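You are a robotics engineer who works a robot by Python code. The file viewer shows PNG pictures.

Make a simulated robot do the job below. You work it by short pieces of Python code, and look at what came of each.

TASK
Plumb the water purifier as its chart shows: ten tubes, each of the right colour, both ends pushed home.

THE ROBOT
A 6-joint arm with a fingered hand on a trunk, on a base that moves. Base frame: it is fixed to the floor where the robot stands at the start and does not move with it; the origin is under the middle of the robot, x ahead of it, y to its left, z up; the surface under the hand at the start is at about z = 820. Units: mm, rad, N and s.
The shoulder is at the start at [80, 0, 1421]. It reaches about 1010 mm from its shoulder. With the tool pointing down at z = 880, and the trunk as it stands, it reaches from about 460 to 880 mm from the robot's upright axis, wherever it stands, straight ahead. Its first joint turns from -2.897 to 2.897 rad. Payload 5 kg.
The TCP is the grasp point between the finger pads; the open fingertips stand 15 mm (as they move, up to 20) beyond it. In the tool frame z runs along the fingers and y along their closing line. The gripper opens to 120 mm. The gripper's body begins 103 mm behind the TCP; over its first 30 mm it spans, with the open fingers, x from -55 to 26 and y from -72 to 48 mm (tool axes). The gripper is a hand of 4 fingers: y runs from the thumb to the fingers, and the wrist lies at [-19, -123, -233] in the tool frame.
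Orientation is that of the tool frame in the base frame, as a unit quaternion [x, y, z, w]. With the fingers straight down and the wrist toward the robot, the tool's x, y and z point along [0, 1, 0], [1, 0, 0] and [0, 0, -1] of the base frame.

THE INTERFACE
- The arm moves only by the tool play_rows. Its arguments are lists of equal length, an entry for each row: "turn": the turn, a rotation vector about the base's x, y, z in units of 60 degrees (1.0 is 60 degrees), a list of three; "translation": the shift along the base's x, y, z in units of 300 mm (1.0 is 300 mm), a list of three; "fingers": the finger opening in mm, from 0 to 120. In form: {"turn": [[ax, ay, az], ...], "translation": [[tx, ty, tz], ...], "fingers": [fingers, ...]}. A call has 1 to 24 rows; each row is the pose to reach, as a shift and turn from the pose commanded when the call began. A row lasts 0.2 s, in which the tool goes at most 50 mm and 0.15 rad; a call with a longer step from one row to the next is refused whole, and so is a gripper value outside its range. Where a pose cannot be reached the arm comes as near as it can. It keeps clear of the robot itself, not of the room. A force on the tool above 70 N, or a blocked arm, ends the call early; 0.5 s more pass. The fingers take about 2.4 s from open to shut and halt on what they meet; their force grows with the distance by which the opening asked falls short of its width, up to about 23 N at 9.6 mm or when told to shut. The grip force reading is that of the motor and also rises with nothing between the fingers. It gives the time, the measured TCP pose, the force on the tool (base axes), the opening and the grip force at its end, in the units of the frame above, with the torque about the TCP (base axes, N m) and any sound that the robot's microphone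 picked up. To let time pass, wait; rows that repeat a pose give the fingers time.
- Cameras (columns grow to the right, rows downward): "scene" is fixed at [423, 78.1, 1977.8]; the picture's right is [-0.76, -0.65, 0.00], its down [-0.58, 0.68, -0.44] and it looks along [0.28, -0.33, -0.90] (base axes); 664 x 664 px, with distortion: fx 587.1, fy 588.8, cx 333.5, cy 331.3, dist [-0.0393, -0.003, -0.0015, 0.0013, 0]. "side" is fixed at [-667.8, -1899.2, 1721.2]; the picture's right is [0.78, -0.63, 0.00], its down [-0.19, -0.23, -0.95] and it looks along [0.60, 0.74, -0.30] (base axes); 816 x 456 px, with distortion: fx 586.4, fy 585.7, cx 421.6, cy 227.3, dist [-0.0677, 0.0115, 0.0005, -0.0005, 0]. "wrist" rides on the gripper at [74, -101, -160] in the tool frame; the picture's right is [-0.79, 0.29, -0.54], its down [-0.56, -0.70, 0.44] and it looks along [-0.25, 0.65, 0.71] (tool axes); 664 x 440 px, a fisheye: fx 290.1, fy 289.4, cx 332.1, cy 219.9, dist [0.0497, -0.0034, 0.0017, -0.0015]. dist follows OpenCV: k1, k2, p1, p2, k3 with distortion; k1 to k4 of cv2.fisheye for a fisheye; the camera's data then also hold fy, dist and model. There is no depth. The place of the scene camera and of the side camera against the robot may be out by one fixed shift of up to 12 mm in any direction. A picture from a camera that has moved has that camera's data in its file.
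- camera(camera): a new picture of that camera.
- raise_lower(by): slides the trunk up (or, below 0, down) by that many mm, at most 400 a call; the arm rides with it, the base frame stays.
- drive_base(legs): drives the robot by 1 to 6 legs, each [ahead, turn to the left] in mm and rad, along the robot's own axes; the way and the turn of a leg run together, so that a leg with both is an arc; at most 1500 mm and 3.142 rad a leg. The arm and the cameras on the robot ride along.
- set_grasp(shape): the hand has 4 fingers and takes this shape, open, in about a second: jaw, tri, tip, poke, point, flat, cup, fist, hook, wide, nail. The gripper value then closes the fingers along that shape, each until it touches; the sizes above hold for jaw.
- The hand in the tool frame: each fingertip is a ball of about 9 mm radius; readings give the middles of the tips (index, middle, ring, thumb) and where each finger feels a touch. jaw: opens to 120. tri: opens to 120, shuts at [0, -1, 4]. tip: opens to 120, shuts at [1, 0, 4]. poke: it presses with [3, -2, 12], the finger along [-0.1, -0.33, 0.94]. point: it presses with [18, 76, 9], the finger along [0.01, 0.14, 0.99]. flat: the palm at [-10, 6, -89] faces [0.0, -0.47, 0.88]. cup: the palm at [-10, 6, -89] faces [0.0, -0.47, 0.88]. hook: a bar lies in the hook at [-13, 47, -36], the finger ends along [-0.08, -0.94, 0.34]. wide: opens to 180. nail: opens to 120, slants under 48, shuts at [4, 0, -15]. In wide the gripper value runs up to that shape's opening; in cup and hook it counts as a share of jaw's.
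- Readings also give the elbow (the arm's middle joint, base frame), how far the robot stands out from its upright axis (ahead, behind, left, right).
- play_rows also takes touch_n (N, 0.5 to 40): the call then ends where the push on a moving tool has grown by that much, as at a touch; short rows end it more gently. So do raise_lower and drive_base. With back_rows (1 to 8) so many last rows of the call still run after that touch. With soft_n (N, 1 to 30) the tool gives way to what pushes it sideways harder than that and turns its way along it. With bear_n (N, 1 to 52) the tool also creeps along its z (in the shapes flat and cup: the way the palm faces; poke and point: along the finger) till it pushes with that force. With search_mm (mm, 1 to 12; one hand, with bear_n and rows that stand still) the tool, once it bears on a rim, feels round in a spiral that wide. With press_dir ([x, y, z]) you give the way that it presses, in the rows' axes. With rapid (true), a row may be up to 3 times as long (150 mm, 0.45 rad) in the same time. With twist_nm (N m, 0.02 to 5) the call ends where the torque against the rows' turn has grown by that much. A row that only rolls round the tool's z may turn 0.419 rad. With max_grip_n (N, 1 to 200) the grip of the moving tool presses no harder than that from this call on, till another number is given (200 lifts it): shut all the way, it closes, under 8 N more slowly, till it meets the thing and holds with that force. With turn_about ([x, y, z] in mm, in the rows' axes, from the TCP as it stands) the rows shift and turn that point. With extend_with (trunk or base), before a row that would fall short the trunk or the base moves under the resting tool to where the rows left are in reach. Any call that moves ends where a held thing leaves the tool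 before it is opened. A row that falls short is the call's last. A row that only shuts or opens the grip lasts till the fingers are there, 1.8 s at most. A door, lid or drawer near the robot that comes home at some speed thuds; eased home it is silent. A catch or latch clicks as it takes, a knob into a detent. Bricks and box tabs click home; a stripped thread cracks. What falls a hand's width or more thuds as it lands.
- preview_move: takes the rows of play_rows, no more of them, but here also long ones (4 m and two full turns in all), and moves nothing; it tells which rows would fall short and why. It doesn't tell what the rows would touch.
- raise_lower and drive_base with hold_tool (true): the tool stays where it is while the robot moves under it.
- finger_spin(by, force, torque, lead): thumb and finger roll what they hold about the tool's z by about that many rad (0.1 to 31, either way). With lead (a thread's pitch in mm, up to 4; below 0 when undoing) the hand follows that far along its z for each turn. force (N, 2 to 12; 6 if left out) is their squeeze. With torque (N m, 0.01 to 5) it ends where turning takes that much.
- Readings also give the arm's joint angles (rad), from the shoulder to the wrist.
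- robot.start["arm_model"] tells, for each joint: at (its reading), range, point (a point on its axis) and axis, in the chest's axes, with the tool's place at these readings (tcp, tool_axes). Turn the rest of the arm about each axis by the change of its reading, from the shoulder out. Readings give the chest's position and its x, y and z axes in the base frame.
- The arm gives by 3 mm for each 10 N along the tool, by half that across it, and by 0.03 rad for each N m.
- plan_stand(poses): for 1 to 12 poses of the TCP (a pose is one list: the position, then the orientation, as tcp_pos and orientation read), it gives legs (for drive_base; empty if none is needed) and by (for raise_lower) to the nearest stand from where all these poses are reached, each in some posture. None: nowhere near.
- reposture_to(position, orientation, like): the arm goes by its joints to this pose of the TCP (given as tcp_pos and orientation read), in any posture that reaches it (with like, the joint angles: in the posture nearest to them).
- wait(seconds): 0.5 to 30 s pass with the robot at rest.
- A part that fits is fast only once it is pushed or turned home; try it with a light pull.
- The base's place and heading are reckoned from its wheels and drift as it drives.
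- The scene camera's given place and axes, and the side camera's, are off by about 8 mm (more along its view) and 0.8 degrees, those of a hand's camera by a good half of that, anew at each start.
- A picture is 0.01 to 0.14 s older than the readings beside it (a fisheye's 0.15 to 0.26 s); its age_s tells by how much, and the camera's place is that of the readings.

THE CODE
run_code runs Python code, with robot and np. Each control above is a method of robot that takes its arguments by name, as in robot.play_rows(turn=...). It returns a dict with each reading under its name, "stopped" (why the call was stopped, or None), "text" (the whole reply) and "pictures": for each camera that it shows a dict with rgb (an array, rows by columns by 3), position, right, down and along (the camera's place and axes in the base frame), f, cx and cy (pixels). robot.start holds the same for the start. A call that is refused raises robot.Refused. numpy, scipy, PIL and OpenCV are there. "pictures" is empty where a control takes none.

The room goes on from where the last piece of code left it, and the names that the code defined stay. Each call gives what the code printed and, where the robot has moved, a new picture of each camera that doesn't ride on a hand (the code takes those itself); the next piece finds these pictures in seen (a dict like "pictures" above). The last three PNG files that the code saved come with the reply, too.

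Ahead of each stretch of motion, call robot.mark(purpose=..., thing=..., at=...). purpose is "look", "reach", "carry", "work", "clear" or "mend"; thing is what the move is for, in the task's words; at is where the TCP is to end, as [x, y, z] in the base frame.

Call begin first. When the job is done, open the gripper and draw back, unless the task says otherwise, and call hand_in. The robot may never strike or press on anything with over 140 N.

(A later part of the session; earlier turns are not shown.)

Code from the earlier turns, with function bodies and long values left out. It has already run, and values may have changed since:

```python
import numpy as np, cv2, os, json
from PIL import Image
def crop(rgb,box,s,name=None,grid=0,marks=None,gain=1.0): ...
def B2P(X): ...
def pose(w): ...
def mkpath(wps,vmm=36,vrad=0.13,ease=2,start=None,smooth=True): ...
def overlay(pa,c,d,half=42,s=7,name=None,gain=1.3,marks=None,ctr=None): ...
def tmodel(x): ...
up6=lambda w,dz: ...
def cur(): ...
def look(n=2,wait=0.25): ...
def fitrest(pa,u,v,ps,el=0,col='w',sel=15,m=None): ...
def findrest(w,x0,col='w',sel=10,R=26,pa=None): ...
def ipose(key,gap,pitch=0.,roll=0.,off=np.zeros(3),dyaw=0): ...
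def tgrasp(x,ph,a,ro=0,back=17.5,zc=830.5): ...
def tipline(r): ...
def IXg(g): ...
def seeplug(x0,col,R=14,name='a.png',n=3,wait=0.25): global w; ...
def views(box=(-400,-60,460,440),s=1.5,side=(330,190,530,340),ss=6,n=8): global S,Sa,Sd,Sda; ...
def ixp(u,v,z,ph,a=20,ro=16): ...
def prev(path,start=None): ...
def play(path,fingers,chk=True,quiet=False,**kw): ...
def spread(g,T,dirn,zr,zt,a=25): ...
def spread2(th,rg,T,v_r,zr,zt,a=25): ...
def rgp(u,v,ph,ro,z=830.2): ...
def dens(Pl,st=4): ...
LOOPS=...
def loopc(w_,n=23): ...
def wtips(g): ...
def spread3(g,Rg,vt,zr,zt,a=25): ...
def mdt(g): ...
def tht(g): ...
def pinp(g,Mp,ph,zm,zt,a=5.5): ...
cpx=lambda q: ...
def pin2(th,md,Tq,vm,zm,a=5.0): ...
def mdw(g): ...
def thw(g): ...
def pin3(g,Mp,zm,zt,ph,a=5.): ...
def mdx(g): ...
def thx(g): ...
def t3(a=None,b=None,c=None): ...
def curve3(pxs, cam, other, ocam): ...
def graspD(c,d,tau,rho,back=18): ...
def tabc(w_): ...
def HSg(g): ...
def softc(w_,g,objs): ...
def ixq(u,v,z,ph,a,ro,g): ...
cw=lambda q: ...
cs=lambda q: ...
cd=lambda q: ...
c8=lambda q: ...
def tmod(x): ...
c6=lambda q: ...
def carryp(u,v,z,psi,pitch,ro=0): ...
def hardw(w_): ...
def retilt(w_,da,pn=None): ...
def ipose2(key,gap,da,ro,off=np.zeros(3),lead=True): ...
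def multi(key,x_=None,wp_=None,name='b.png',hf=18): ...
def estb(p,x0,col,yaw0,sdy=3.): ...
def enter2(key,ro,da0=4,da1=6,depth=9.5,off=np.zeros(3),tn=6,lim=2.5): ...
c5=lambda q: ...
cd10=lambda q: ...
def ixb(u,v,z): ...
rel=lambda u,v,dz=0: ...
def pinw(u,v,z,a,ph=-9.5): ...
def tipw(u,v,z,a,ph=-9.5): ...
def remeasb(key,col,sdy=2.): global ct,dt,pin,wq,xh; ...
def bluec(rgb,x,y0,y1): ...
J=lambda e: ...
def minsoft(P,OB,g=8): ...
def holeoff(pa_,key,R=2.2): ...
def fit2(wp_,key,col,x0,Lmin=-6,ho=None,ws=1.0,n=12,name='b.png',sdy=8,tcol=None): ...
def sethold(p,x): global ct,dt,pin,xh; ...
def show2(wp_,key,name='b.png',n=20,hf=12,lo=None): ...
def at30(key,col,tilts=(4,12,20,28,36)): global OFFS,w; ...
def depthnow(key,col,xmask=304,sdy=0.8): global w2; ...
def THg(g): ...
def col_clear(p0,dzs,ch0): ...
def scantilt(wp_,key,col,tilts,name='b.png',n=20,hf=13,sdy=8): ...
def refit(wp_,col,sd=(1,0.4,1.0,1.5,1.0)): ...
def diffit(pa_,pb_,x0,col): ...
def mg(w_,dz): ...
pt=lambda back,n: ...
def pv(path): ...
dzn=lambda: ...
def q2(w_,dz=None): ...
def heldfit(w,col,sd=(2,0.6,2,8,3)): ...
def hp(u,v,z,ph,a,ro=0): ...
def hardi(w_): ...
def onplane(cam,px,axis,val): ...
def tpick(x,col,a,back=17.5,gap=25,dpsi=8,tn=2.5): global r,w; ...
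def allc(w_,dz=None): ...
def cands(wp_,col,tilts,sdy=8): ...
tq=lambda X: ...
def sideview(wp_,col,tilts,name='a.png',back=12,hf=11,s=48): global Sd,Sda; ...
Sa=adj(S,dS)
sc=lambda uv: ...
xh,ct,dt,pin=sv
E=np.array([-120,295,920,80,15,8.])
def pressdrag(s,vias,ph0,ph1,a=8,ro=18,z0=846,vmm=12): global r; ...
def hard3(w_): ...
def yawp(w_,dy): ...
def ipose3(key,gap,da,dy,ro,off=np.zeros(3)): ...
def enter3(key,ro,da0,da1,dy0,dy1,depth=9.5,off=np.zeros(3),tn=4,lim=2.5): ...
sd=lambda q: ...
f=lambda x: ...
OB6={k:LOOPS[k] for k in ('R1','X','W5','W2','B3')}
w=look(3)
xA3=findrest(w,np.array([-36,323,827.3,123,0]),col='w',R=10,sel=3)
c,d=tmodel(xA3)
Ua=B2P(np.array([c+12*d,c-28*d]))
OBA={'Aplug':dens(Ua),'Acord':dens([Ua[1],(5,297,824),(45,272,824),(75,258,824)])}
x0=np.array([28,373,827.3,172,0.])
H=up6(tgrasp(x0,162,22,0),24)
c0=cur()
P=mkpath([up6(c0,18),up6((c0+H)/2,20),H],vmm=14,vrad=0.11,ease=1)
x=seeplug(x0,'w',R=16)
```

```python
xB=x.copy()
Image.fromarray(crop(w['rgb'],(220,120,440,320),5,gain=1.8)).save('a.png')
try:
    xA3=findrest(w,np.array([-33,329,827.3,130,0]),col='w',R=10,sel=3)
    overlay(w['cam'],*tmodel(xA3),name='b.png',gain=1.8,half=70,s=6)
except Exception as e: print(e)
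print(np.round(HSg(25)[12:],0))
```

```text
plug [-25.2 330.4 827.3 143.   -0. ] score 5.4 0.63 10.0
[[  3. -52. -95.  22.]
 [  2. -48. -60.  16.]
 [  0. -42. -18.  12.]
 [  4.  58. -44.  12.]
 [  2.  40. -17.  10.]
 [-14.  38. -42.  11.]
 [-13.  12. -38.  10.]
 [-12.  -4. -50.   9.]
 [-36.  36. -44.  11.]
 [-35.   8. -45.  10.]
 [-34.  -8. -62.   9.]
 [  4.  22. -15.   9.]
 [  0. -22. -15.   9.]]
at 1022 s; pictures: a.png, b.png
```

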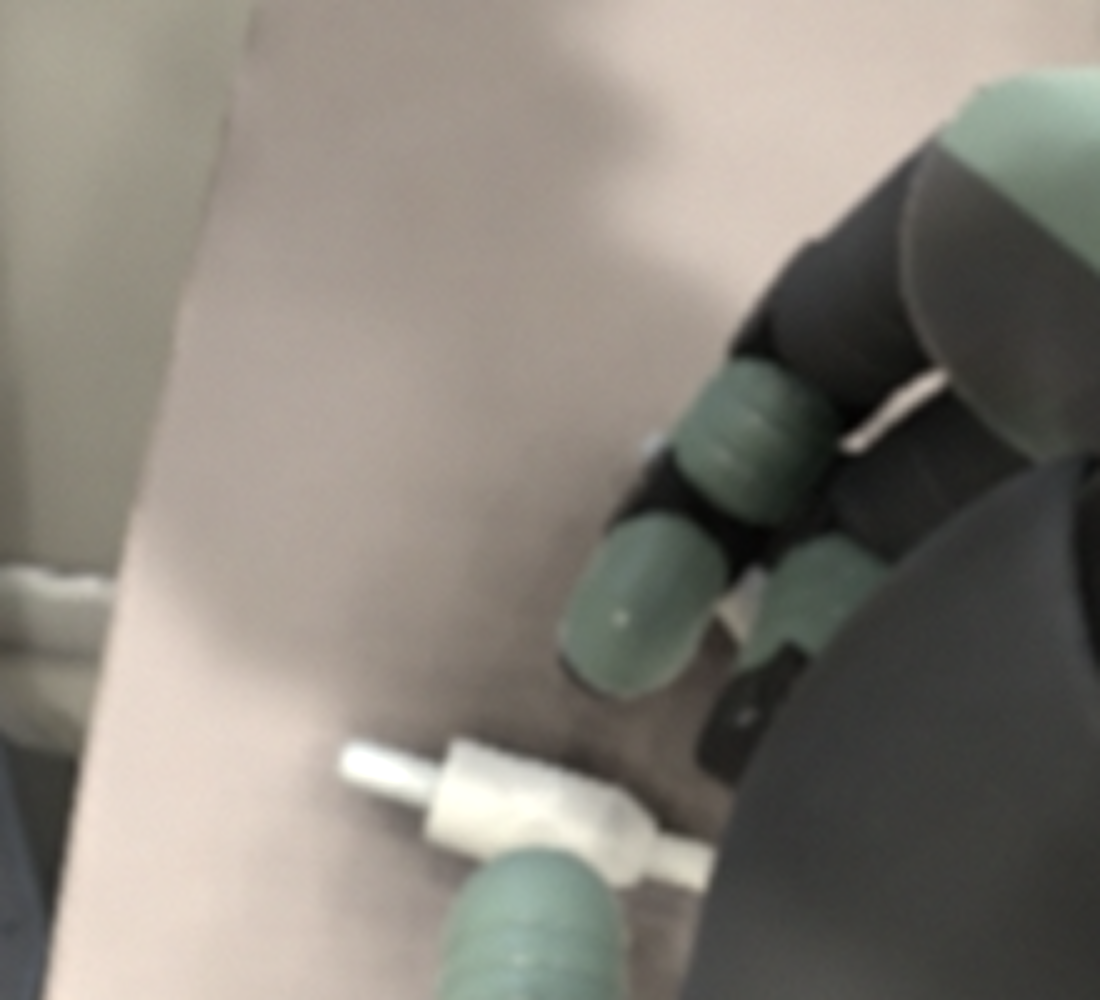

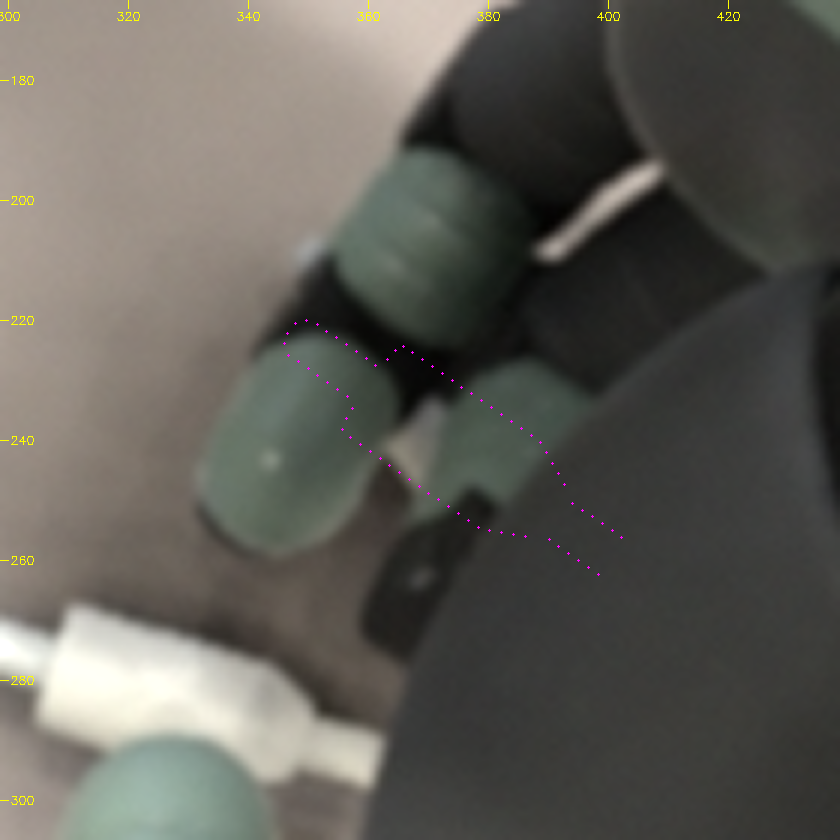

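```python
print(onplane(w['cam'],(349,208),2,827.3))
xa,inf=fitrest(Sa,-31,330,128,0,'w',sel=3); print(xa,inf['rms'],inf['W'])
xb,inf=fitrest(Sa,22,372,168,0,'w',sel=3); print(xb,inf['rms'],inf['W'])
xA3=np.array([-33,328,827.3,128,0.])
c,d=tmodel(xA3); Ua=B2P(np.array([c,c-26*d]))
OBA={'Aplug':dens(Ua),'Acord':dens([Ua[1],(8,297,824),(45,272,824),(75,258,824)])}
for dp in (0,5,10,15):
    for a in (15,20,25):
        g=tgrasp(xB,xB[3]-dp,a,0)
        print(dp,a,softc(g,25,OBA),'|',softc(g,18,OBA),mg(g,130),round(q2(g),2))
```

```text
[-48.9  338.98 827.3 ]
[-31.03 331.13 827.3  128.24  -0.07] 0.84 30.0
[ 22.43 371.54 827.3  164.31  -0.04] 0.7 37.0
0 15 Aplug:10(16) Acord:8(20) tab -1 hard 52 | Aplug:10(16) Acord:8(20) tab -1 hard 52  0.28j4 0.22
0 20 Aplug:10(20) Acord:4(20) tab -1 hard 46 | Aplug:10(20) Acord:4(20) tab -1 hard 46  0.26j4 0.28
0 25 Aplug:8(20) Acord:0(20) tab -2 hard 40 | Aplug:8(20) Acord:0(20) tab -2 hard 40  0.26j4 0.35
5 15 Aplug:8(16) Acord:9(20) tab -1 hard 52 | Aplug:8(16) Acord:9(20) tab -1 hard 52  0.30j4 0.2
5 20 Aplug:8(16) Acord:5(20) tab -1 hard 46 | Aplug:8(16) Acord:5(20) tab -1 hard 46  0.28j4 0.26
5 25 Aplug:8(16) Acord:1(20) tab -2 hard 40 | Aplug:8(16) Acord:1(20) tab -2 hard 40  0.27j4 0.33
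10 15 Aplug:6(16) Acord:10(20) tab -1 hard 52 | Aplug:6(16) Acord:10(20) tab -1 hard 52  0.33j4 0.17
10 20 Aplug:6(16) Acord:6(20) tab -1 hard 46 | Aplug:6(16) Acord:6(20) tab -1 hard 46  0.31j4 0.23
10 25 Aplug:6(16) Acord:1(20) tab -2 hard 40 | Aplug:6(16) Acord:1(20) tab -2 hard 40  0.29j4 0.3
15 15 Aplug:5(16) Acord:8(16) tab -1 hard 52 | Aplug:5(16) Acord:8(16) tab -1 hard 52  0.36j4 0.14
15 20 Aplug:5(16) Acord:6(20) tab -1 hard 46 | Aplug:5(16) Acord:6(20) tab -1 hard 46  0.33j4 0.2
15 25 Aplug:5(16) Acord:2(20) tab -2 hard 40 | Aplug:5(16) Acord:2(20) tab -2 hard 40  0.31j4 0.27
at 1022 s; pictures: none, as the robot has not moved
```

```python
tpick(xB,'g',21,gap=22,dpsi=5)
```

```text
t1023.2 at [ 25.1 355.7 813.9 160.1  21.1   0. ] F [ 0.  -0.5  0.9] gap 22.8 grip 0.0 tips [3.3, 20.1, -14.8] [3.2, -20.6, -17.7] {'stops so far': '1, the hardest at 90 N'}
t1024.9 at [ 25.1 356.2 813.6 160.1  21.    0.1] F [-0.2  2.3  6.2] gap 8.0 grip 22.8 tips [5.7, 10.6, -15.2] [3.5, -16.9, -17.0] touch [[4.5, 5.4, -14.8], None, None, [3.0, -9.1, -13.9]] {'stops so far': '1, the hardest at 90 N'}
true [ 24.4 356.2 812.  160.3  21.1   0. ] cmd [ 25.1 356.2 813.6 160.1  21.    0.1] holes 0
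[18.9  1.6  0.8 21.1 -4.9]
[17.2  0.3 -1.7 21.5 -7.6] 0.82 37.0
at 1025 s; pictures: scene, side, a.png
```

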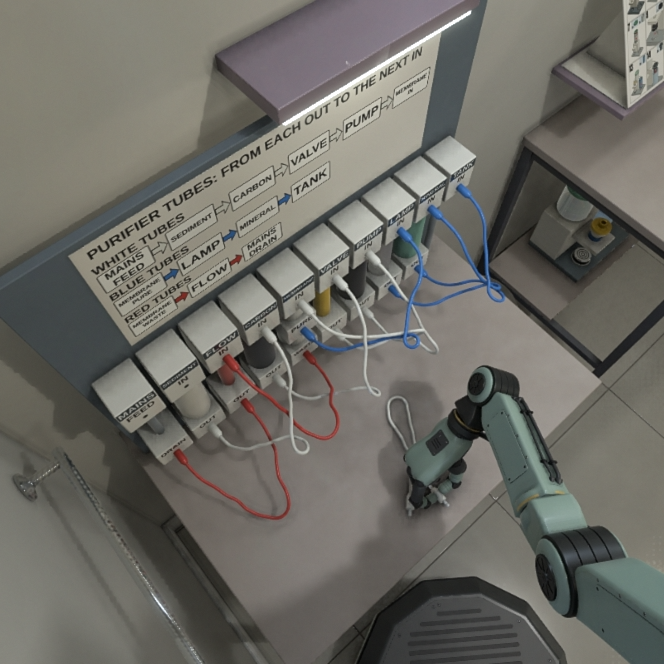

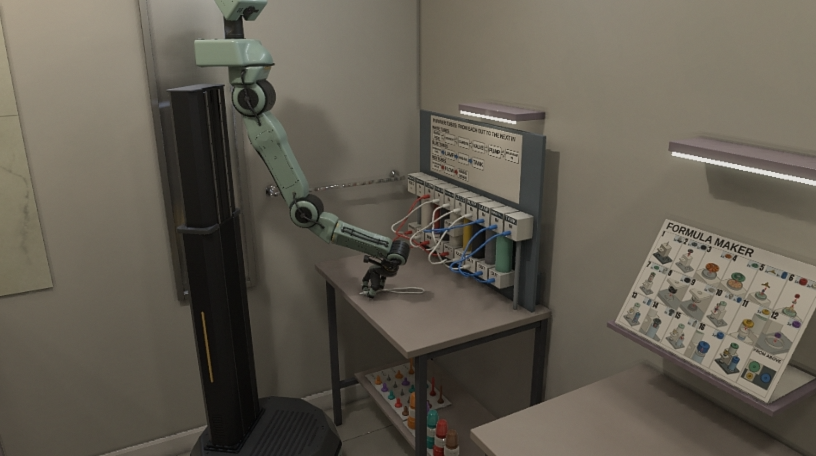

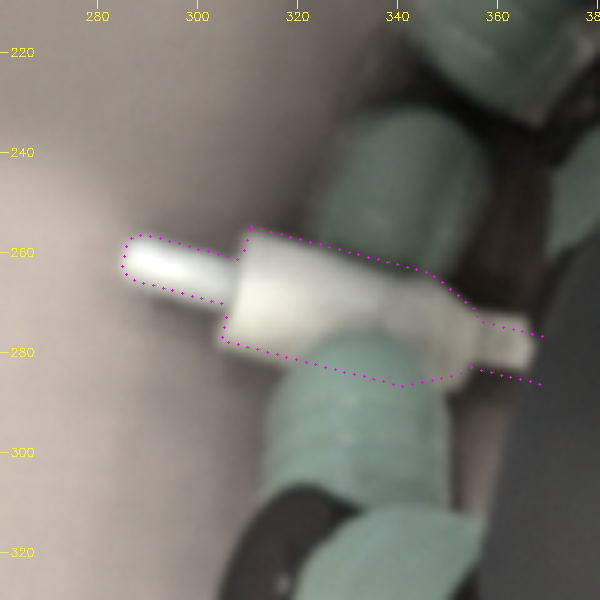

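```python
OB7=dict(OB6); OB7['R2']=LOOPS['R2'] if np.ndim(LOOPS['R2'])==2 and len(LOOPS['R2'])>30 else dens(LOOPS['R2'])
for key in ['SED_T','MAINS_T']:
  for RO in (-5,0,5,10,15):
    for out in (28,-10):
        g=ipose(key,out,11,RO); print(key,RO,out,np.round(g,0),softc(g,8,OB7),'|',hard3(g),allc(g),mg(g,130),round(q2(g),2))
```

```text
SED_T -5 28 [-223.   46. 1087.   -9.   33.   -3.] R1:28(16) X:81(15) W5:216(16) W2:166(15) B3:202(16) R2:181(14) tab 267 hard 62 | front 80(9) wall 62 bar 65 other 114 (45, 24, 1)  0.25j4 0.6
SED_T -5 -10 [-223.    8. 1087.   -9.   33.   -3.] R1:21(15) X:83(15) W5:212(16) W2:163(15) B3:198(15) R2:178(14) tab 267 hard 42 | front 42(9) wall 62 bar 65 other 76 (7, 24, 1)  0.33j4 0.7
SED_T 0 28 [-225.   46. 1086.   -8.   32.    1.] R1:27(16) X:76(15) W5:213(16) W2:163(15) B3:197(15) R2:183(16) tab 269 hard 78 | front 79(9) wall 78 bar 82 other 116 (45, 24, 1)  0.26j4 0.57
SED_T 0 -10 [-225.    8. 1086.   -8.   32.    1.] R1:16(15) X:80(15) W5:209(16) W2:160(15) B3:193(15) R2:181(16) tab 269 hard 41 | front 41(9) wall 78 bar 82 other 78 (7, 24, 1)  0.34j4 0.67
SED_T 5 28 [-226.   46. 1086.   -7.   32.    6.] R1:24(15) X:72(15) W5:210(16) W2:161(15) B3:193(15) R2:180(16) tab 266 hard 79 | front 79(9) wall 95 bar 100 other 118 (46, 24, 1)  0.27j4 0.55
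SED_T 5 -10 [-226.    8. 1086.   -7.   32.    6.] R1:11(15) X:77(15) W5:206(16) W2:158(15) B3:189(15) R2:178(16) tab 266 hard 41 | front 41(9) wall 96 bar 100 other 80 (8, 24, 1)  0.34j4 0.64
SED_T 10 28 [-228.   46. 1086.   -6.   31.   11.] R1:19(15) X:69(15) W5:207(16) W2:159(15) B3:189(15) R2:176(16) tab 263 hard 78 | front 78(9) wall 114 bar 117 other 119 (47, 24, 1)  0.28j4 0.53
SED_T 10 -10 [-228.    8. 1086.   -6.   31.   11.] R1:6(15) X:75(15) W5:203(16) W2:156(15) B3:185(15) R2:174(16) tab 263 hard 40 | front 40(9) wall 114 bar 117 other 81 (9, 24, 1)  0.35j4 0.62
SED_T 15 28 [-230.   46. 1086.   -5.   31.   16.] R1:15(15) X:67(15) W5:205(16) W2:158(15) B3:185(15) R2:173(16) tab 259 hard 78 | front 78(9) wall 132 bar 130 other 120 (47, 24, 1)  0.29j4 0.51
SED_T 15 -10 [-230.    8. 1086.   -5.   31.   16.] R1:3(15) X:73(15) W5:200(16) W2:155(15) B3:181(15) R2:171(16) tab 259 hard 40 | front 40(9) wall 132 bar 130 other 82 (9, 24, 1)  0.36j4 0.6
MAINS_T -5 28 [-300.   46. 1087.   -9.   33.   -3.] R1:95(15) X:151(15) W5:263(16) W2:242(15) B3:269(15) R2:180(24) tab 267 hard -15 | front 80(9) wall -15 bar 25 other 121 (-15, 12, 4)  0.24j4 0.73
MAINS_T -5 -10 [-300.    8. 1087.   -9.   33.   -3.] R1:88(15) X:157(15) W5:258(16) W2:239(15) B3:265(15) R2:177(24) tab 267 hard -15 | front 42(9) wall -15 bar 25 other 85 (-15, 12, 4)  0.35j4 0.87
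MAINS_T 0 28 [-302.   45. 1086.   -8.   32.    1.] R1:91(15) X:147(15) W5:260(16) W2:239(15) B3:265(15) R2:181(24) tab 269 hard 1 | front 79(9) wall 1 bar 36 other 119 (1, 12, 4)  0.25j4 0.7
MAINS_T 0 -10 [-302.    7. 1086.   -8.   32.    1.] R1:85(15) X:153(15) W5:256(16) W2:237(15) B3:261(15) R2:178(24) tab 269 hard 1 | front 41(9) wall 1 bar 36 other 82 (1, 12, 4)  0.35j4 0.81
MAINS_T 5 28 [-303.   45. 1086.   -7.   32.    6.] R1:88(15) X:144(15) W5:258(16) W2:237(15) B3:261(15) R2:181(23) tab 266 hard 18 | front 79(9) wall 18 bar 47 other 118 (18, 12, 4)  0.26j4 0.66
MAINS_T 5 -10 [-303.    7. 1086.   -7.   32.    6.] R1:82(15) X:151(15) W5:253(16) W2:235(15) B3:257(15) R2:178(23) tab 266 hard 19 | front 41(9) wall 19 bar 47 other 80 (8, 24, 1)  0.35j4 0.77
MAINS_T 10 28 [-305.   45. 1086.   -6.   31.   11.] R1:85(15) X:141(15) W5:256(16) W2:235(15) B3:258(15) R2:178(16) tab 263 hard 36 | front 78(9) wall 36 bar 58 other 119 (36, 12, 4)  0.27j4 0.63
MAINS_T 10 -10 [-305.    7. 1086.   -6.   31.   11.] R1:80(15) X:149(15) W5:251(16) W2:233(15) B3:253(15) R2:176(16) tab 263 hard 37 | front 40(9) wall 37 bar 58 other 81 (9, 24, 1)  0.36j4 0.73
MAINS_T 15 28 [-307.   45. 1086.   -5.   31.   16.] R1:83(15) X:139(15) W5:252(15) W2:234(15) B3:255(15) R2:175(16) tab 259 hard 55 | front 78(9) wall 55 bar 69 other 120 (47, 24, 1)  0.28j4 0.6
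MAINS_T 15 -10 [-307.    7. 1086.   -5.   31.   16.] R1:79(15) X:147(15) W5:247(15) W2:232(15) B3:250(15) R2:172(16) tab 259 hard 40 | front 40(9) wall 55 bar 69 other 82 (9, 24, 1)  0.37j4 0.7
at 1025 s; pictures: none, as the robot has not moved
```

```python
c0=cur()
P=mkpath([up6(c0,45),[-70,335,895,132,19,0],[-190,318,950,98,16,0],[-265,290,1000,72,14,0]],vmm=28,vrad=0.11,ease=2)
P=np.r_[[up6(c0,4)],P[1:]] if P[0][2]-c0[2]>6 else P
print(pv(P),len(P),minsoft(P,OB7),min(q2(p) for p in P))
for p in P: print(np.round(p,0),allc(p))
```

```text
every row is in reach
fingertips at the last pose, as now bent (base frame): [[530.0, 62.0, 1018.0], [503.0, 36.0, 1065.0], [492.0, 16.0, 1068.0], [504.0, 64.0, 1017.0]] 18 68 -0.29015591970637056
[ 24. 356. 816. 160.  21.   0.] (47, 21, 0)
[ 20. 355. 838. 159.  21.   0.] (68, 21, 0)
[  5. 352. 859. 154.  21.   0.] (90, 21, 0)
[-15. 347. 872. 149.  20.   0.] (99, 22, 0)
[-34. 343. 881. 143.  20.   0.] (99, 22, 0)
[-54. 339. 889. 137.  19.   0.] (99, 22, 0)
[-74. 335. 898. 131.  19.   0.] (99, 22, 0)
[-95. 332. 907. 125.  18.   0.] (99, 22, 0)
[-115.  329.  916.  119.   18.    0.] (99, 22, 0)
[-136.  326.  925.  113.   17.    0.] (99, 22, 0)
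[-156.  322.  935.  107.   17.    0.] (99, 22, 0)
[-176.  318.  945.  101.   16.    0.] (99, 22, 0)
[-194.  313.  956.   96.   16.    0.] (99, 22, 0)
[-213.  308.  967.   90.   15.    0.] (99, 22, 0)
[-230.  302.  978.   84.   15.    0.] (99, 22, 0)
[-248.  296.  989.   78.   14.    0.] (99, 22, 0)
[-259.  292.  996.   74.   14.    0.] (89, 10, 5)
[-265.  290. 1000.   72.   14.    0.] (81, 10, 5)
at 1026 s; pictures: scene, side
```

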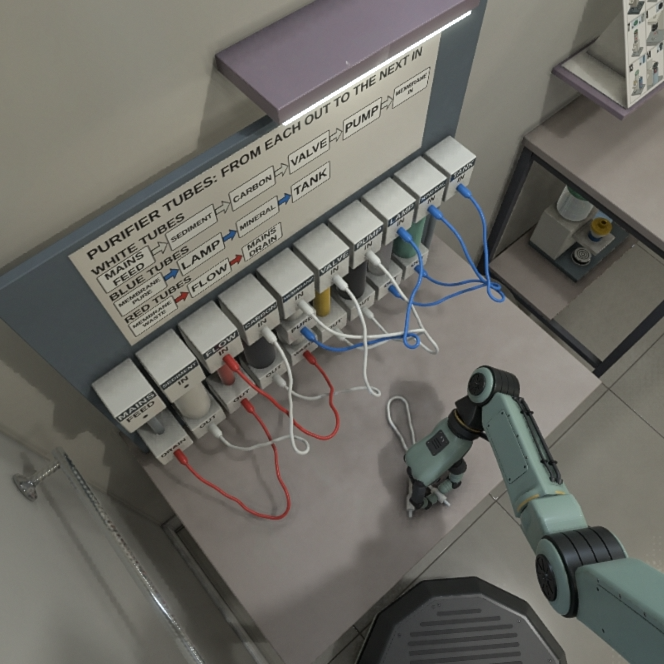

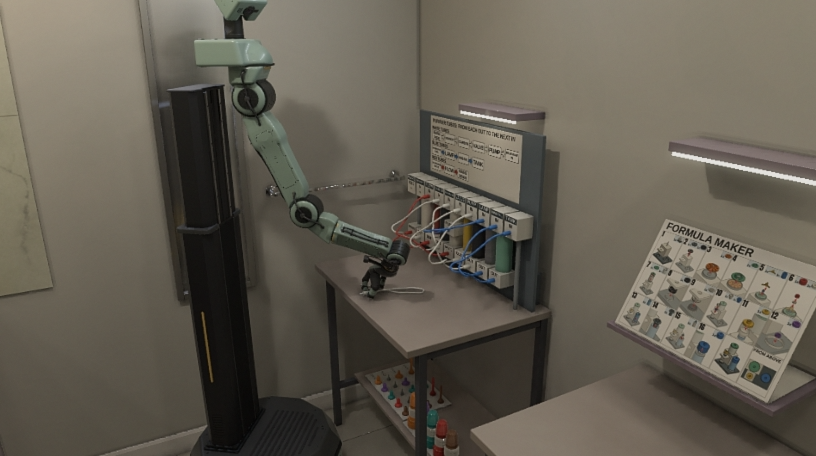

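```python
print([round(q2(p),2) for p in P])
P=mkpath([up6(c0,45),[-70,330,895,134,24,0],[-190,305,950,100,27,0],[-270,272,1000,70,29,0]],vmm=28,vrad=0.11,ease=2)
P=np.r_[[up6(c0,4)],P[1:]] if P[0][2]-c0[2]>6 else P
s=pv(P); print(s[:30],len(P),minsoft(P,OB7),[round(q2(p),2) for p in P],min(allc(p)[0] for p in P[3:]))
assert s.startswith('every') and min(q2(p) for p in P)>-0.26
robot.mark(purpose="carry", thing="last white tube's first plug to SEDIMENT IN", at=[float(x) for x in pose(ipose('SED_T',28,11,0))[0]])
r=play(P,0,chk=False)
w=look(2)
views(box=(-420,60,200,440),s=2,side=(300,170,500,320))
Image.fromarray(crop(w['rgb'],(220,150,440,350),4,gain=1.5)).save('a.png')
```

```text
[np.float64(0.27), np.float64(0.23), np.float64(0.18), np.float64(0.11), np.float64(0.06), np.float64(-0.0), np.float64(-0.06), np.float64(-0.12), np.float64(-0.17), np.float64(-0.22), np.float64(-0.26), np.float64(-0.28), np.float64(-0.29), np.float64(-0.28), np.float64(-0.26), np.float64(-0.22), np.float64(-0.19), np.float64(-0.17)]
every row is in reach
fingerti 18 54 [np.float64(0.27), np.float64(0.24), np.float64(0.19), np.float64(0.14), np.float64(0.09), np.float64(0.04), np.float64(-0.01), np.float64(-0.06), np.float64(-0.11), np.float64(-0.15), np.float64(-0.2), np.float64(-0.23), np.float64(-0.25), np.float64(-0.27), np.float64(-0.27), np.float64(-0.26), np.float64(-0.25), np.float64(-0.24)] 99
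Traceback (most recent call last):
  File "code503", line 5, in <module>
    assert s.startswith('every') and min(q2(p) for p in P)>-0.26
           ^^^^^^^^^^^^^^^^^^^^^^^^^^^^^^^^^^^^^^^^^^^^^^^^^^^^^
AssertionError
at 1026 s; pictures: scene, side
```

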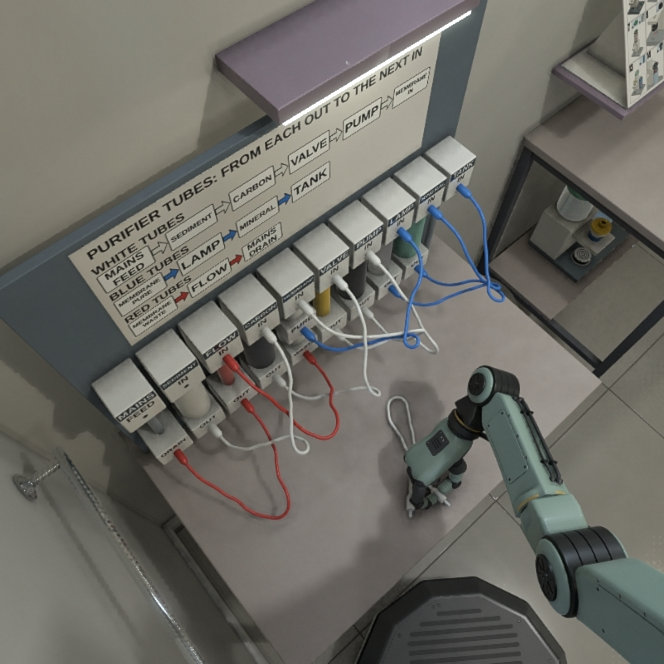

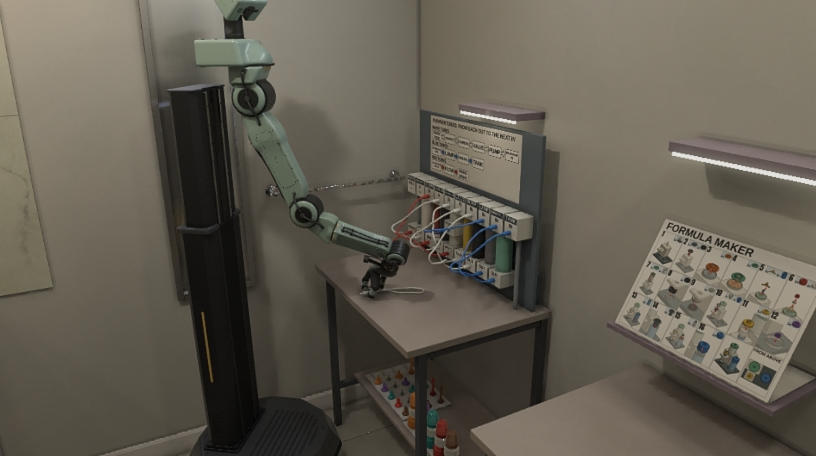

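```python
P=mkpath([up6(c0,45),[-70,330,895,134,22,0],[-190,300,950,100,21,0],[-270,268,1000,70,20,0]],vmm=28,vrad=0.11,ease=2)
P=np.r_[[up6(c0,4)],P[1:]] if P[0][2]-c0[2]>6 else P
s=pv(P); print(s[:30],len(P),minsoft(P,OB7),min(q2(p) for p in P),min(allc(p)[0] for p in P[3:]))
assert s.startswith('every') and min(q2(p) for p in P)>-0.26
robot.mark(purpose="carry", thing="last white tube's first plug to SEDIMENT IN", at=[float(x) for x in pose(ipose('SED_T',28,11,0))[0]])
r=play(P,0,chk=False)
w=look(2)
views(box=(-420,60,200,440),s=2,side=(300,170,500,320))
Image.fromarray(crop(w['rgb'],(220,150,440,350),4,gain=1.5)).save('a.png')
```

```text
every row is in reach
fingerti 18 54 -0.2450316250982243 91
t1030.1 at [-270.1  267.4  999.4   70.1   19.8   -0.1] F [ 0.1 -0.2 -0.5] gap 6.5 grip 23.2 tips [12.7, 10.3, -16.2] [1.2, -15.3, -17.5] touch [[8.2, 5.3, -13.3], None, None, [4.6, -9.4, -12.6]] {'stops so far': '1, the hardest at 90 N'}
true [-270.2  268.3  999.2   70.3   20.1   -0.3] cmd [-270.  268. 1000.   70.   20.    0.] holes 0
at 1031 s; pictures: scene, side, b.png, c.png, a.png
```

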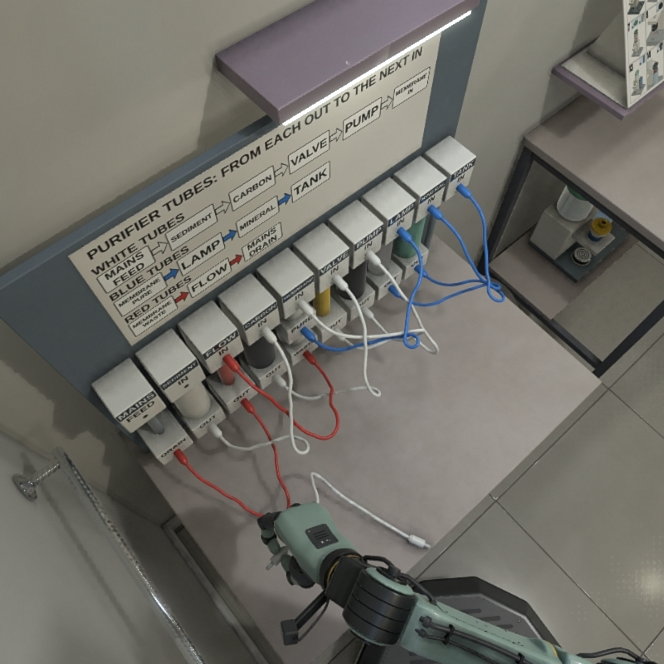

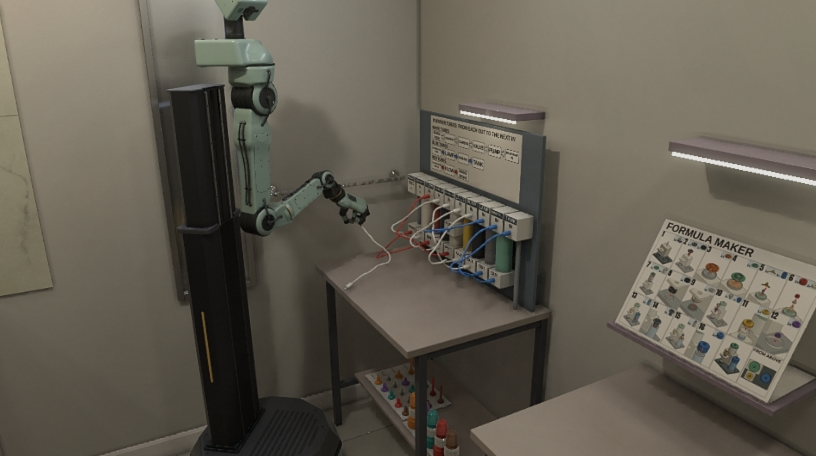

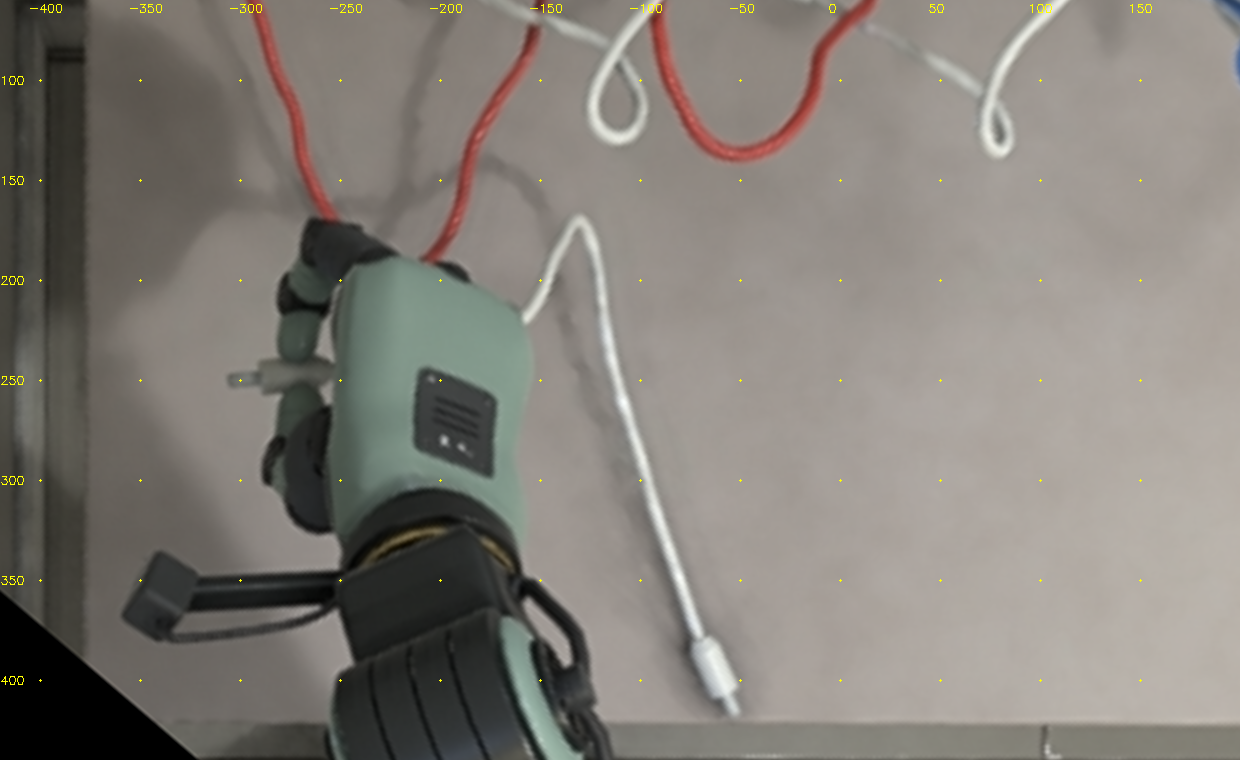

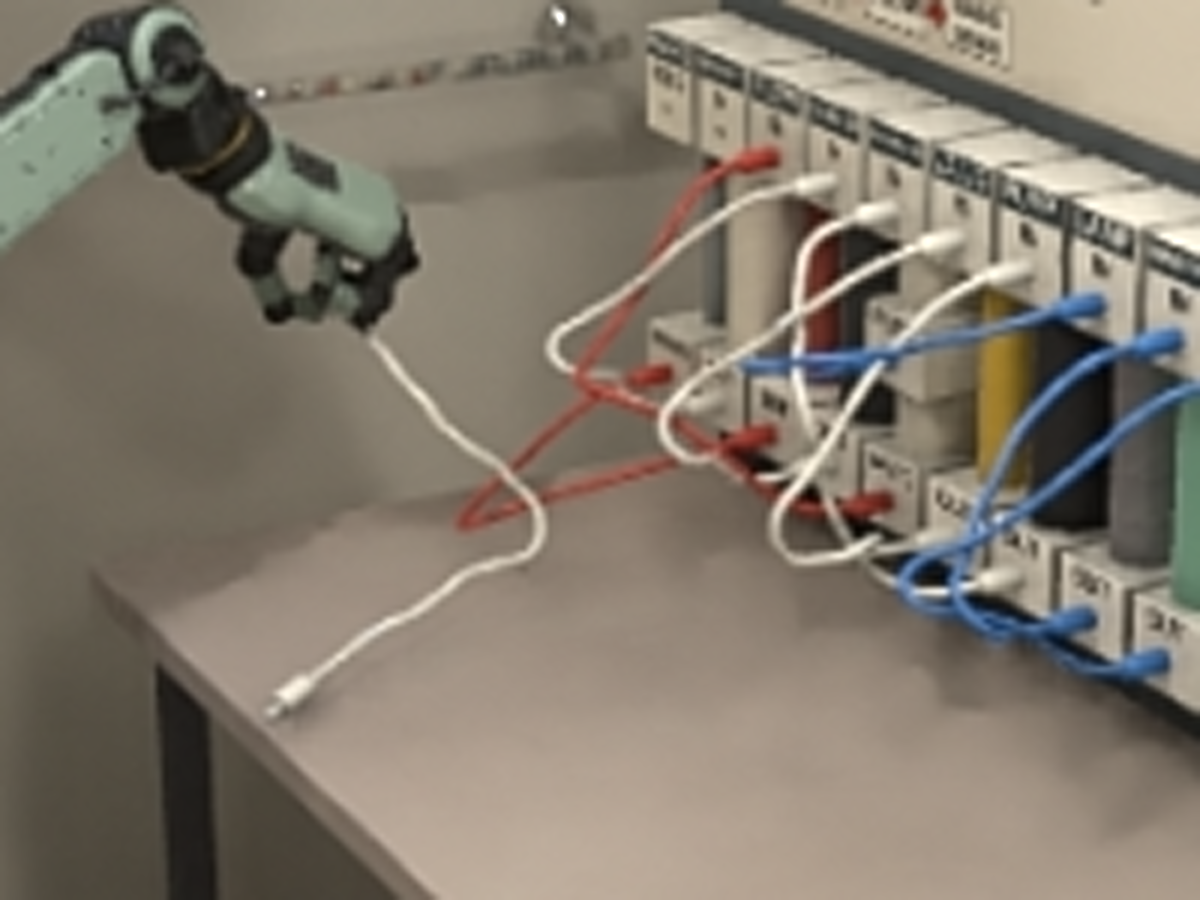

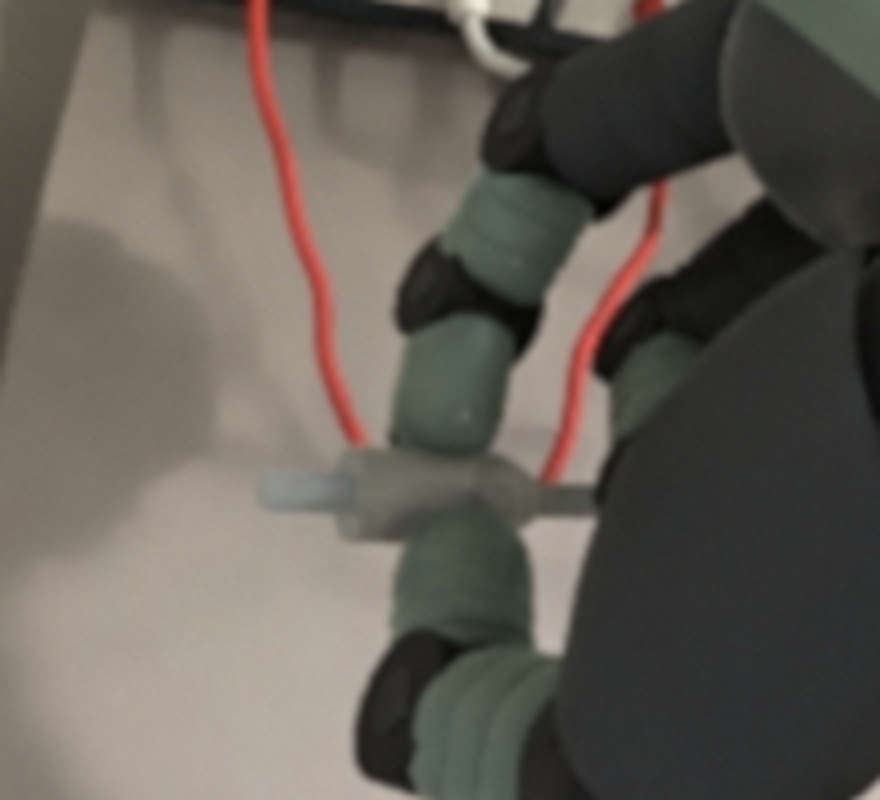

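```python
print(tipline(w['r']))
```

```text
24.19051004812674
at 1031 s; pictures: none, as the robot has not moved
```

```python
key='SED_T'
xh_old=xh.copy()
xh=np.array([18,0.3,-1,12,-22.])
o=cands(w,'g',(0,8,16,24))
x=fit2(w,key,'g',o[1][0],ho=np.zeros(2),tcol='w',sdy=15)
```

```text
[ 18.    0.1  -0.2  -0.  -32.8] 0.88 40.0 [-73.3 285.7 -82.5]
[ 19.9   0.2  -0.4   8.  -29.9] 0.75 26.0 [-76.3 284.1 -85.3]
[ 20.1   0.2  -0.4  16.  -25.6] 0.84 21.0 [-77.4 281.4 -89.2]
[ 20.3   0.1  -0.1  24.  -22.4] 0.79 27.0 [-77.8 279.5 -93.8]
joint [ 17.1   0.1   2.9  38.9 -11.3] hole off [0. 0.] [(0.69, 45), (0.85, 5)]
at 1031 s; pictures: b.png
```

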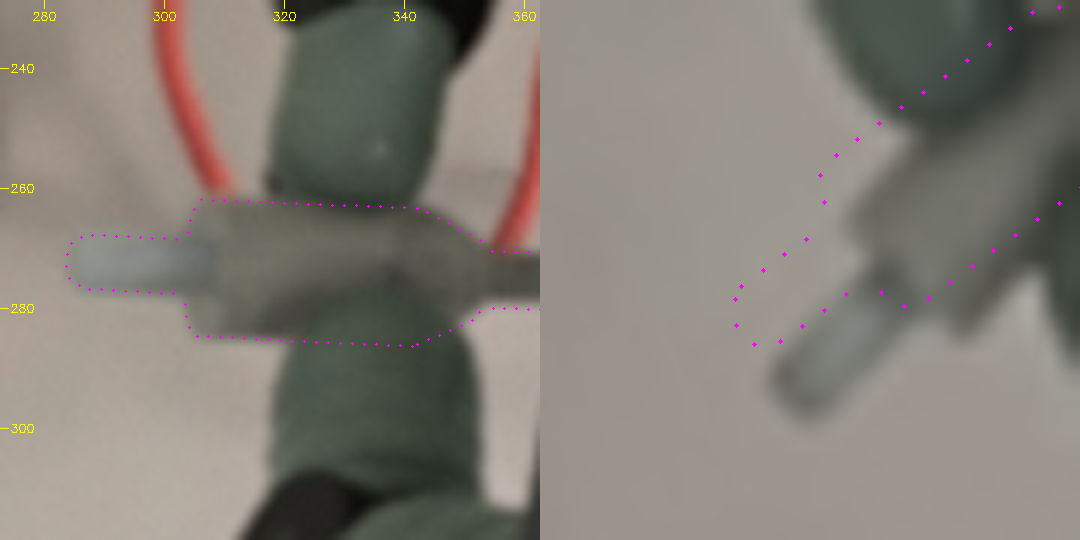

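```python
for tl,yw in ((5,-30),(14,-25),(14,-15),(14,-5)):
  sethold(w,[19,0.2,-0.4,tl,yw])
  for RO in (0,5):
    for out,pt in ((28,11),(-13.8,0)):
        g=ipose(key,out,pt,RO); print(tl,yw,RO,out,np.round(g,0),softc(g,8,OB7),'|',hard3(g),allc(g),mg(g,130),round(q2(g),2))
sethold(w,[19,0.2,-0.4,14,-17])
E=ipose(key,32,9,2); c0=cur()
P=mkpath([[-272,185,1050,56,22,0],[-250,100,1090,18,24,0],E],vmm=24,vrad=0.11,ease=2)
s=pv(P); print(s[:30],len(P),minsoft(P,OB7),min(q2(p) for p in P),min(allc(p)[0] for p in P))
for p in P: print(np.round(p,0),allc(p),softc(p,8,OB7))
```

```text
5 -30 0 28 [-229.   54. 1085.  -30.   15.    5.] R1:40(16) X:84(15) W5:218(16) W2:176(15) B3:208(15) R2:185(16) tab 267 hard 41 | front 61(5) wall 84 bar 108 other 41 (34, 24, 1)  0.02j4 0.86
Traceback (most recent call last):
  File "code507", line 5, in <module>
    g=ipose(key,out,pt,RO); print(tl,yw,RO,out,np.round(g,0),softc(g,8,OB7),'|',hard3(g),allc(g),mg(g,130),round(q2(g),2))
                                                                                         ~~~~^^^
  File "code444", line 6, in allc
    ch=CH+[0,0,dzn() if dz is None else dz]; q=allik(*pose(w_),ch); S_=spheres(q,ch); D=envd(S_[:,:3])-S_[:,3:]; D[22:,0]=99; i=np.unravel_index(D.argmin(),D.shape); return round(D.min()),int(i[0]),int(i[1])
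                                                                       ~~~~~~~^^^^^^
  File "code8", line 16, in spheres
    p,R,P,A=fk(q,chest,True); sh=P[1]; el=P[2]; wr=P[4]
            ~~^^^^^^^^^^^^^^
  File "code6", line 11, in fk
    Ri=rodr(JA[i],q[i]-q_at[i]); p=p+R@(JP[i]-Ri@JP[i]); R=R@Ri
                  ~^^^
TypeError: 'NoneType' object is not subscriptable
at 1031 s; pictures: none, as the robot has not moved
```

```python
def allc_(g):
    try: return allc(g)
    except Exception: return None
for tl,yw in ((5,-30),(14,-25),(14,-15),(14,-5),(5,-15)):
  sethold(w,[19,0.2,-0.4,tl,yw])
  for RO in (0,6):
    for out,pt in ((28,11),(-13.8,0)):
        g=ipose(key,out,pt,RO); print(tl,yw,RO,out,np.round(g,0),softc(g,8,{'R1':OB7['R1']}),'|',hard3(g),allc_(g),[mg(g,d) for d in (130,60,0)])
sethold(w,[19,0.2,-0.4,14,-17])
E=ipose(key,32,9,2); c0=cur()
P=mkpath([[-272,185,1050,56,22,0],[-250,100,1090,18,24,0],E],vmm=24,vrad=0.11,ease=2)
s=pv(P); print(s[:30],len(P),minsoft(P,OB7),min(q2(p) for p in P),min(allc(p)[0] for p in P))
for p in P: print(np.round(p,0),allc(p),softc(p,8,OB7))
```

```text
5 -30 0 28 [-229.   54. 1085.  -30.   15.    5.] R1:40(16) tab 267 hard 41 | front 61(5) wall 84 bar 108 other 41 (34, 24, 1) [' 0.02j4', '-0.13j4', '-0.24j4']
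5 -30 0 -13.8 [-229.   17. 1092.  -30.    5.    0.] R1:33(15) tab 277 hard -31 | front 12(7) wall 84 bar 114 other -31 None ['  --  ', '  --  ', '  --  ']
5 -30 6 28 [-230.   54. 1085.  -29.   12.   11.] R1:38(15) tab 264 hard 43 | front 58(5) wall 107 bar 124 other 43 (35, 24, 1) [' 0.01j4', '-0.14j4', '-0.25j4']
5 -30 6 -13.8 [-230.   17. 1092.  -30.    2.    5.] R1:27(15) tab 275 hard -31 | front 13(7) wall 107 bar 130 other -31 None ['  --  ', '  --  ', '-0.04j4']
14 -25 0 28 [-227.   52. 1085.  -25.   24.    5.] R1:37(16) tab 267 hard 69 | front 74(7) wall 69 bar 93 other 71 (37, 24, 1) [' 0.08j4', '-0.06j4', '-0.15j4']
14 -25 0 -13.8 [-227.   14. 1092.  -25.   14.   -0.] R1:30(16) tab 276 hard -3 | front 21(7) wall 69 bar 102 other -3 None ['  --  ', ' 0.04j4', '-0.09j4']
14 -25 6 28 [-229.   52. 1085.  -24.   22.   10.] R1:37(15) tab 263 hard 72 | front 75(7) wall 91 bar 109 other 72 (38, 24, 1) [' 0.08j4', '-0.06j4', '-0.16j4']
14 -25 6 -13.8 [-229.   14. 1092.  -25.   11.    5.] R1:26(15) tab 274 hard -3 | front 20(7) wall 91 bar 118 other -3 (-4, 24, 1) [' 0.21j4', ' 0.00j4', '-0.11j4']
14 -15 0 28 [-226.   52. 1085.  -15.   25.    3.] R1:32(16) tab 268 hard 74 | front 77(7) wall 74 bar 96 other 86 (44, 24, 1) [' 0.13j4', ' 0.01j4', '-0.09j4']
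14 -15 0 -13.8 [-226.   14. 1092.  -15.   14.    0.] R1:26(15) tab 276 hard 13 | front 23(7) wall 74 bar 106 other 13 (3, 24, 1) [' 0.19j4', ' 0.03j4', '-0.07j4']
14 -15 6 28 [-228.   52. 1085.  -14.   23.    9.] R1:29(15) tab 264 hard 77 | front 77(9) wall 96 bar 112 other 88 (45, 24, 1) [' 0.14j4', ' 0.00j4', '-0.10j4']
14 -15 6 -13.8 [-228.   14. 1091.  -15.   12.    6.] R1:20(15) tab 273 hard 13 | front 22(7) wall 96 bar 122 other 13 (3, 24, 1) [' 0.17j4', ' 0.01j4', '-0.09j4']
14 -5 0 28 [-226.   51. 1085.   -5.   25.    1.] R1:28(15) tab 269 hard 73 | front 73(9) wall 84 bar 98 other 103 (51, 24, 1) [' 0.20j4', ' 0.08j4', '-0.01j4']
14 -5 0 -13.8 [-226.   14. 1092.   -5.   14.    0.] R1:21(15) tab 276 hard 22 | front 22(9) wall 84 bar 113 other 30 (10, 24, 1) [' 0.21j4', ' 0.07j4', '-0.03j4']
14 -5 6 28 [-228.   51. 1085.   -4.   25.    7.] R1:22(15) tab 265 hard 73 | front 73(9) wall 106 bar 117 other 104 (52, 24, 1) [' 0.21j4', ' 0.08j4', '-0.02j4']
14 -5 6 -13.8 [-228.   14. 1091.   -5.   13.    6.] R1:15(15) tab 273 hard 21 | front 21(9) wall 106 bar 128 other 30 (10, 24, 1) [' 0.20j4', ' 0.06j4', '-0.04j4']
5 -15 0 28 [-227.   54. 1085.  -15.   16.    3.] R1:32(16) tab 269 hard 61 | front 65(7) wall 83 bar 108 other 61 (44, 24, 1) [' 0.07j4', '-0.06j4', '-0.16j4']
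5 -15 0 -13.8 [-227.   17. 1092.  -15.    5.    0.] R1:25(15) tab 277 hard -12 | front 12(7) wall 83 bar 116 other -12 None ['  --  ', ' 0.04j4', '-0.09j4']
5 -15 6 28 [-229.   54. 1085.  -14.   14.    9.] R1:27(15) tab 265 hard 62 | front 66(7) wall 106 bar 124 other 62 (45, 24, 1) [' 0.07j4', '-0.07j4', '-0.17j4']
5 -15 6 -13.8 [-229.   17. 1092.  -15.    3.    6.] R1:19(15) tab 274 hard -12 | front 13(7) wall 106 bar 132 other -12 (-12, 10, 2) [' 0.20j4', ' 0.00j4', '-0.11j4']
every row is in reach
fingerti 17 35 -0.14505478785024506 47
[-270.  261. 1004.   69.   20.    0.] (91, 10, 5) R1:122(20) X:86(20) W5:236(20) W2:264(11) B3:279(11) R2:153(16) tab 188 hard 91
[-270.  247. 1012.   66.   20.    0.] (92, 10, 5) R1:117(20) X:83(20) W5:234(20) W2:257(11) B3:274(11) R2:157(16) tab 196 hard 92
[-270.  227. 1024.   62.   21.    0.] (95, 10, 5) R1:110(20) X:82(20) W5:231(20) W2:248(11) B3:266(20) R2:164(16) tab 208 hard 95
[-269.  206. 1036.   58.   21.    0.] (98, 10, 5) R1:104(15) X:84(20) W5:230(20) W2:240(11) B3:258(15) R2:171(16) tab 220 hard 98
[-268.  185. 1048.   52.   22.    0.] (99, 22, 0) R1:93(15) X:88(20) W5:230(20) W2:233(11) B3:249(15) R2:178(16) tab 232 hard 103
[-266.  165. 1059.   46.   22.    0.] (99, 22, 0) R1:84(15) X:91(20) W5:232(20) W2:223(15) B3:242(15) R2:185(23) tab 243 hard 108
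[-262.  149. 1067.   40.   23.    0.] (99, 22, 0) R1:75(15) X:93(20) W5:233(20) W2:213(15) B3:236(15) R2:190(23) tab 251 hard 112
[-259.  135. 1074.   33.   23.    0.] (99, 22, 0) R1:69(15) X:95(20) W5:235(16) W2:205(15) B3:230(15) R2:193(24) tab 257 hard 116
[-255.  122. 1078.   27.   23.    0.] (99, 22, 0) R1:63(15) X:96(20) W5:233(16) W2:198(15) B3:226(15) R2:194(24) tab 262 hard 115
[-251.  111. 1082.   21.   23.    1.] (97, 25, 1) R1:58(15) X:95(15) W5:231(16) W2:191(15) B3:221(15) R2:194(16) tab 266 hard 112
[-247.  101. 1084.   15.   23.    1.] (91, 26, 1) R1:54(15) X:92(15) W5:228(16) W2:186(15) B3:217(15) R2:193(14) tab 268 hard 104
[-243.   91. 1085.    8.   23.    2.] (85, 26, 1) R1:50(15) X:89(15) W5:226(16) W2:181(15) B3:214(15) R2:191(14) tab 270 hard 96
[-239.   82. 1086.    2.   23.    2.] (80, 26, 1) R1:46(15) X:86(15) W5:223(16) W2:177(15) B3:210(15) R2:190(14) tab 270 hard 89
[-235.   73. 1087.   -4.   23.    3.] (72, 24, 1) R1:43(15) X:84(15) W5:221(16) W2:174(15) B3:207(15) R2:189(16) tab 270 hard 84
[-231.   65. 1087.  -10.   22.    4.] (59, 24, 1) R1:39(16) X:81(15) W5:218(16) W2:171(15) B3:204(15) R2:187(16) tab 269 hard 81
[-228.   59. 1086.  -15.   22.    4.] (51, 24, 1) R1:36(16) X:80(15) W5:216(16) W2:169(15) B3:203(15) R2:185(16) tab 269 hard 80
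[-227.   57. 1086.  -17.   22.    5.] (47, 24, 1) R1:35(16) X:79(15) W5:216(16) W2:169(15) B3:202(15) R2:184(16) tab 268 hard 78
at 1031 s; pictures: scene, side
```

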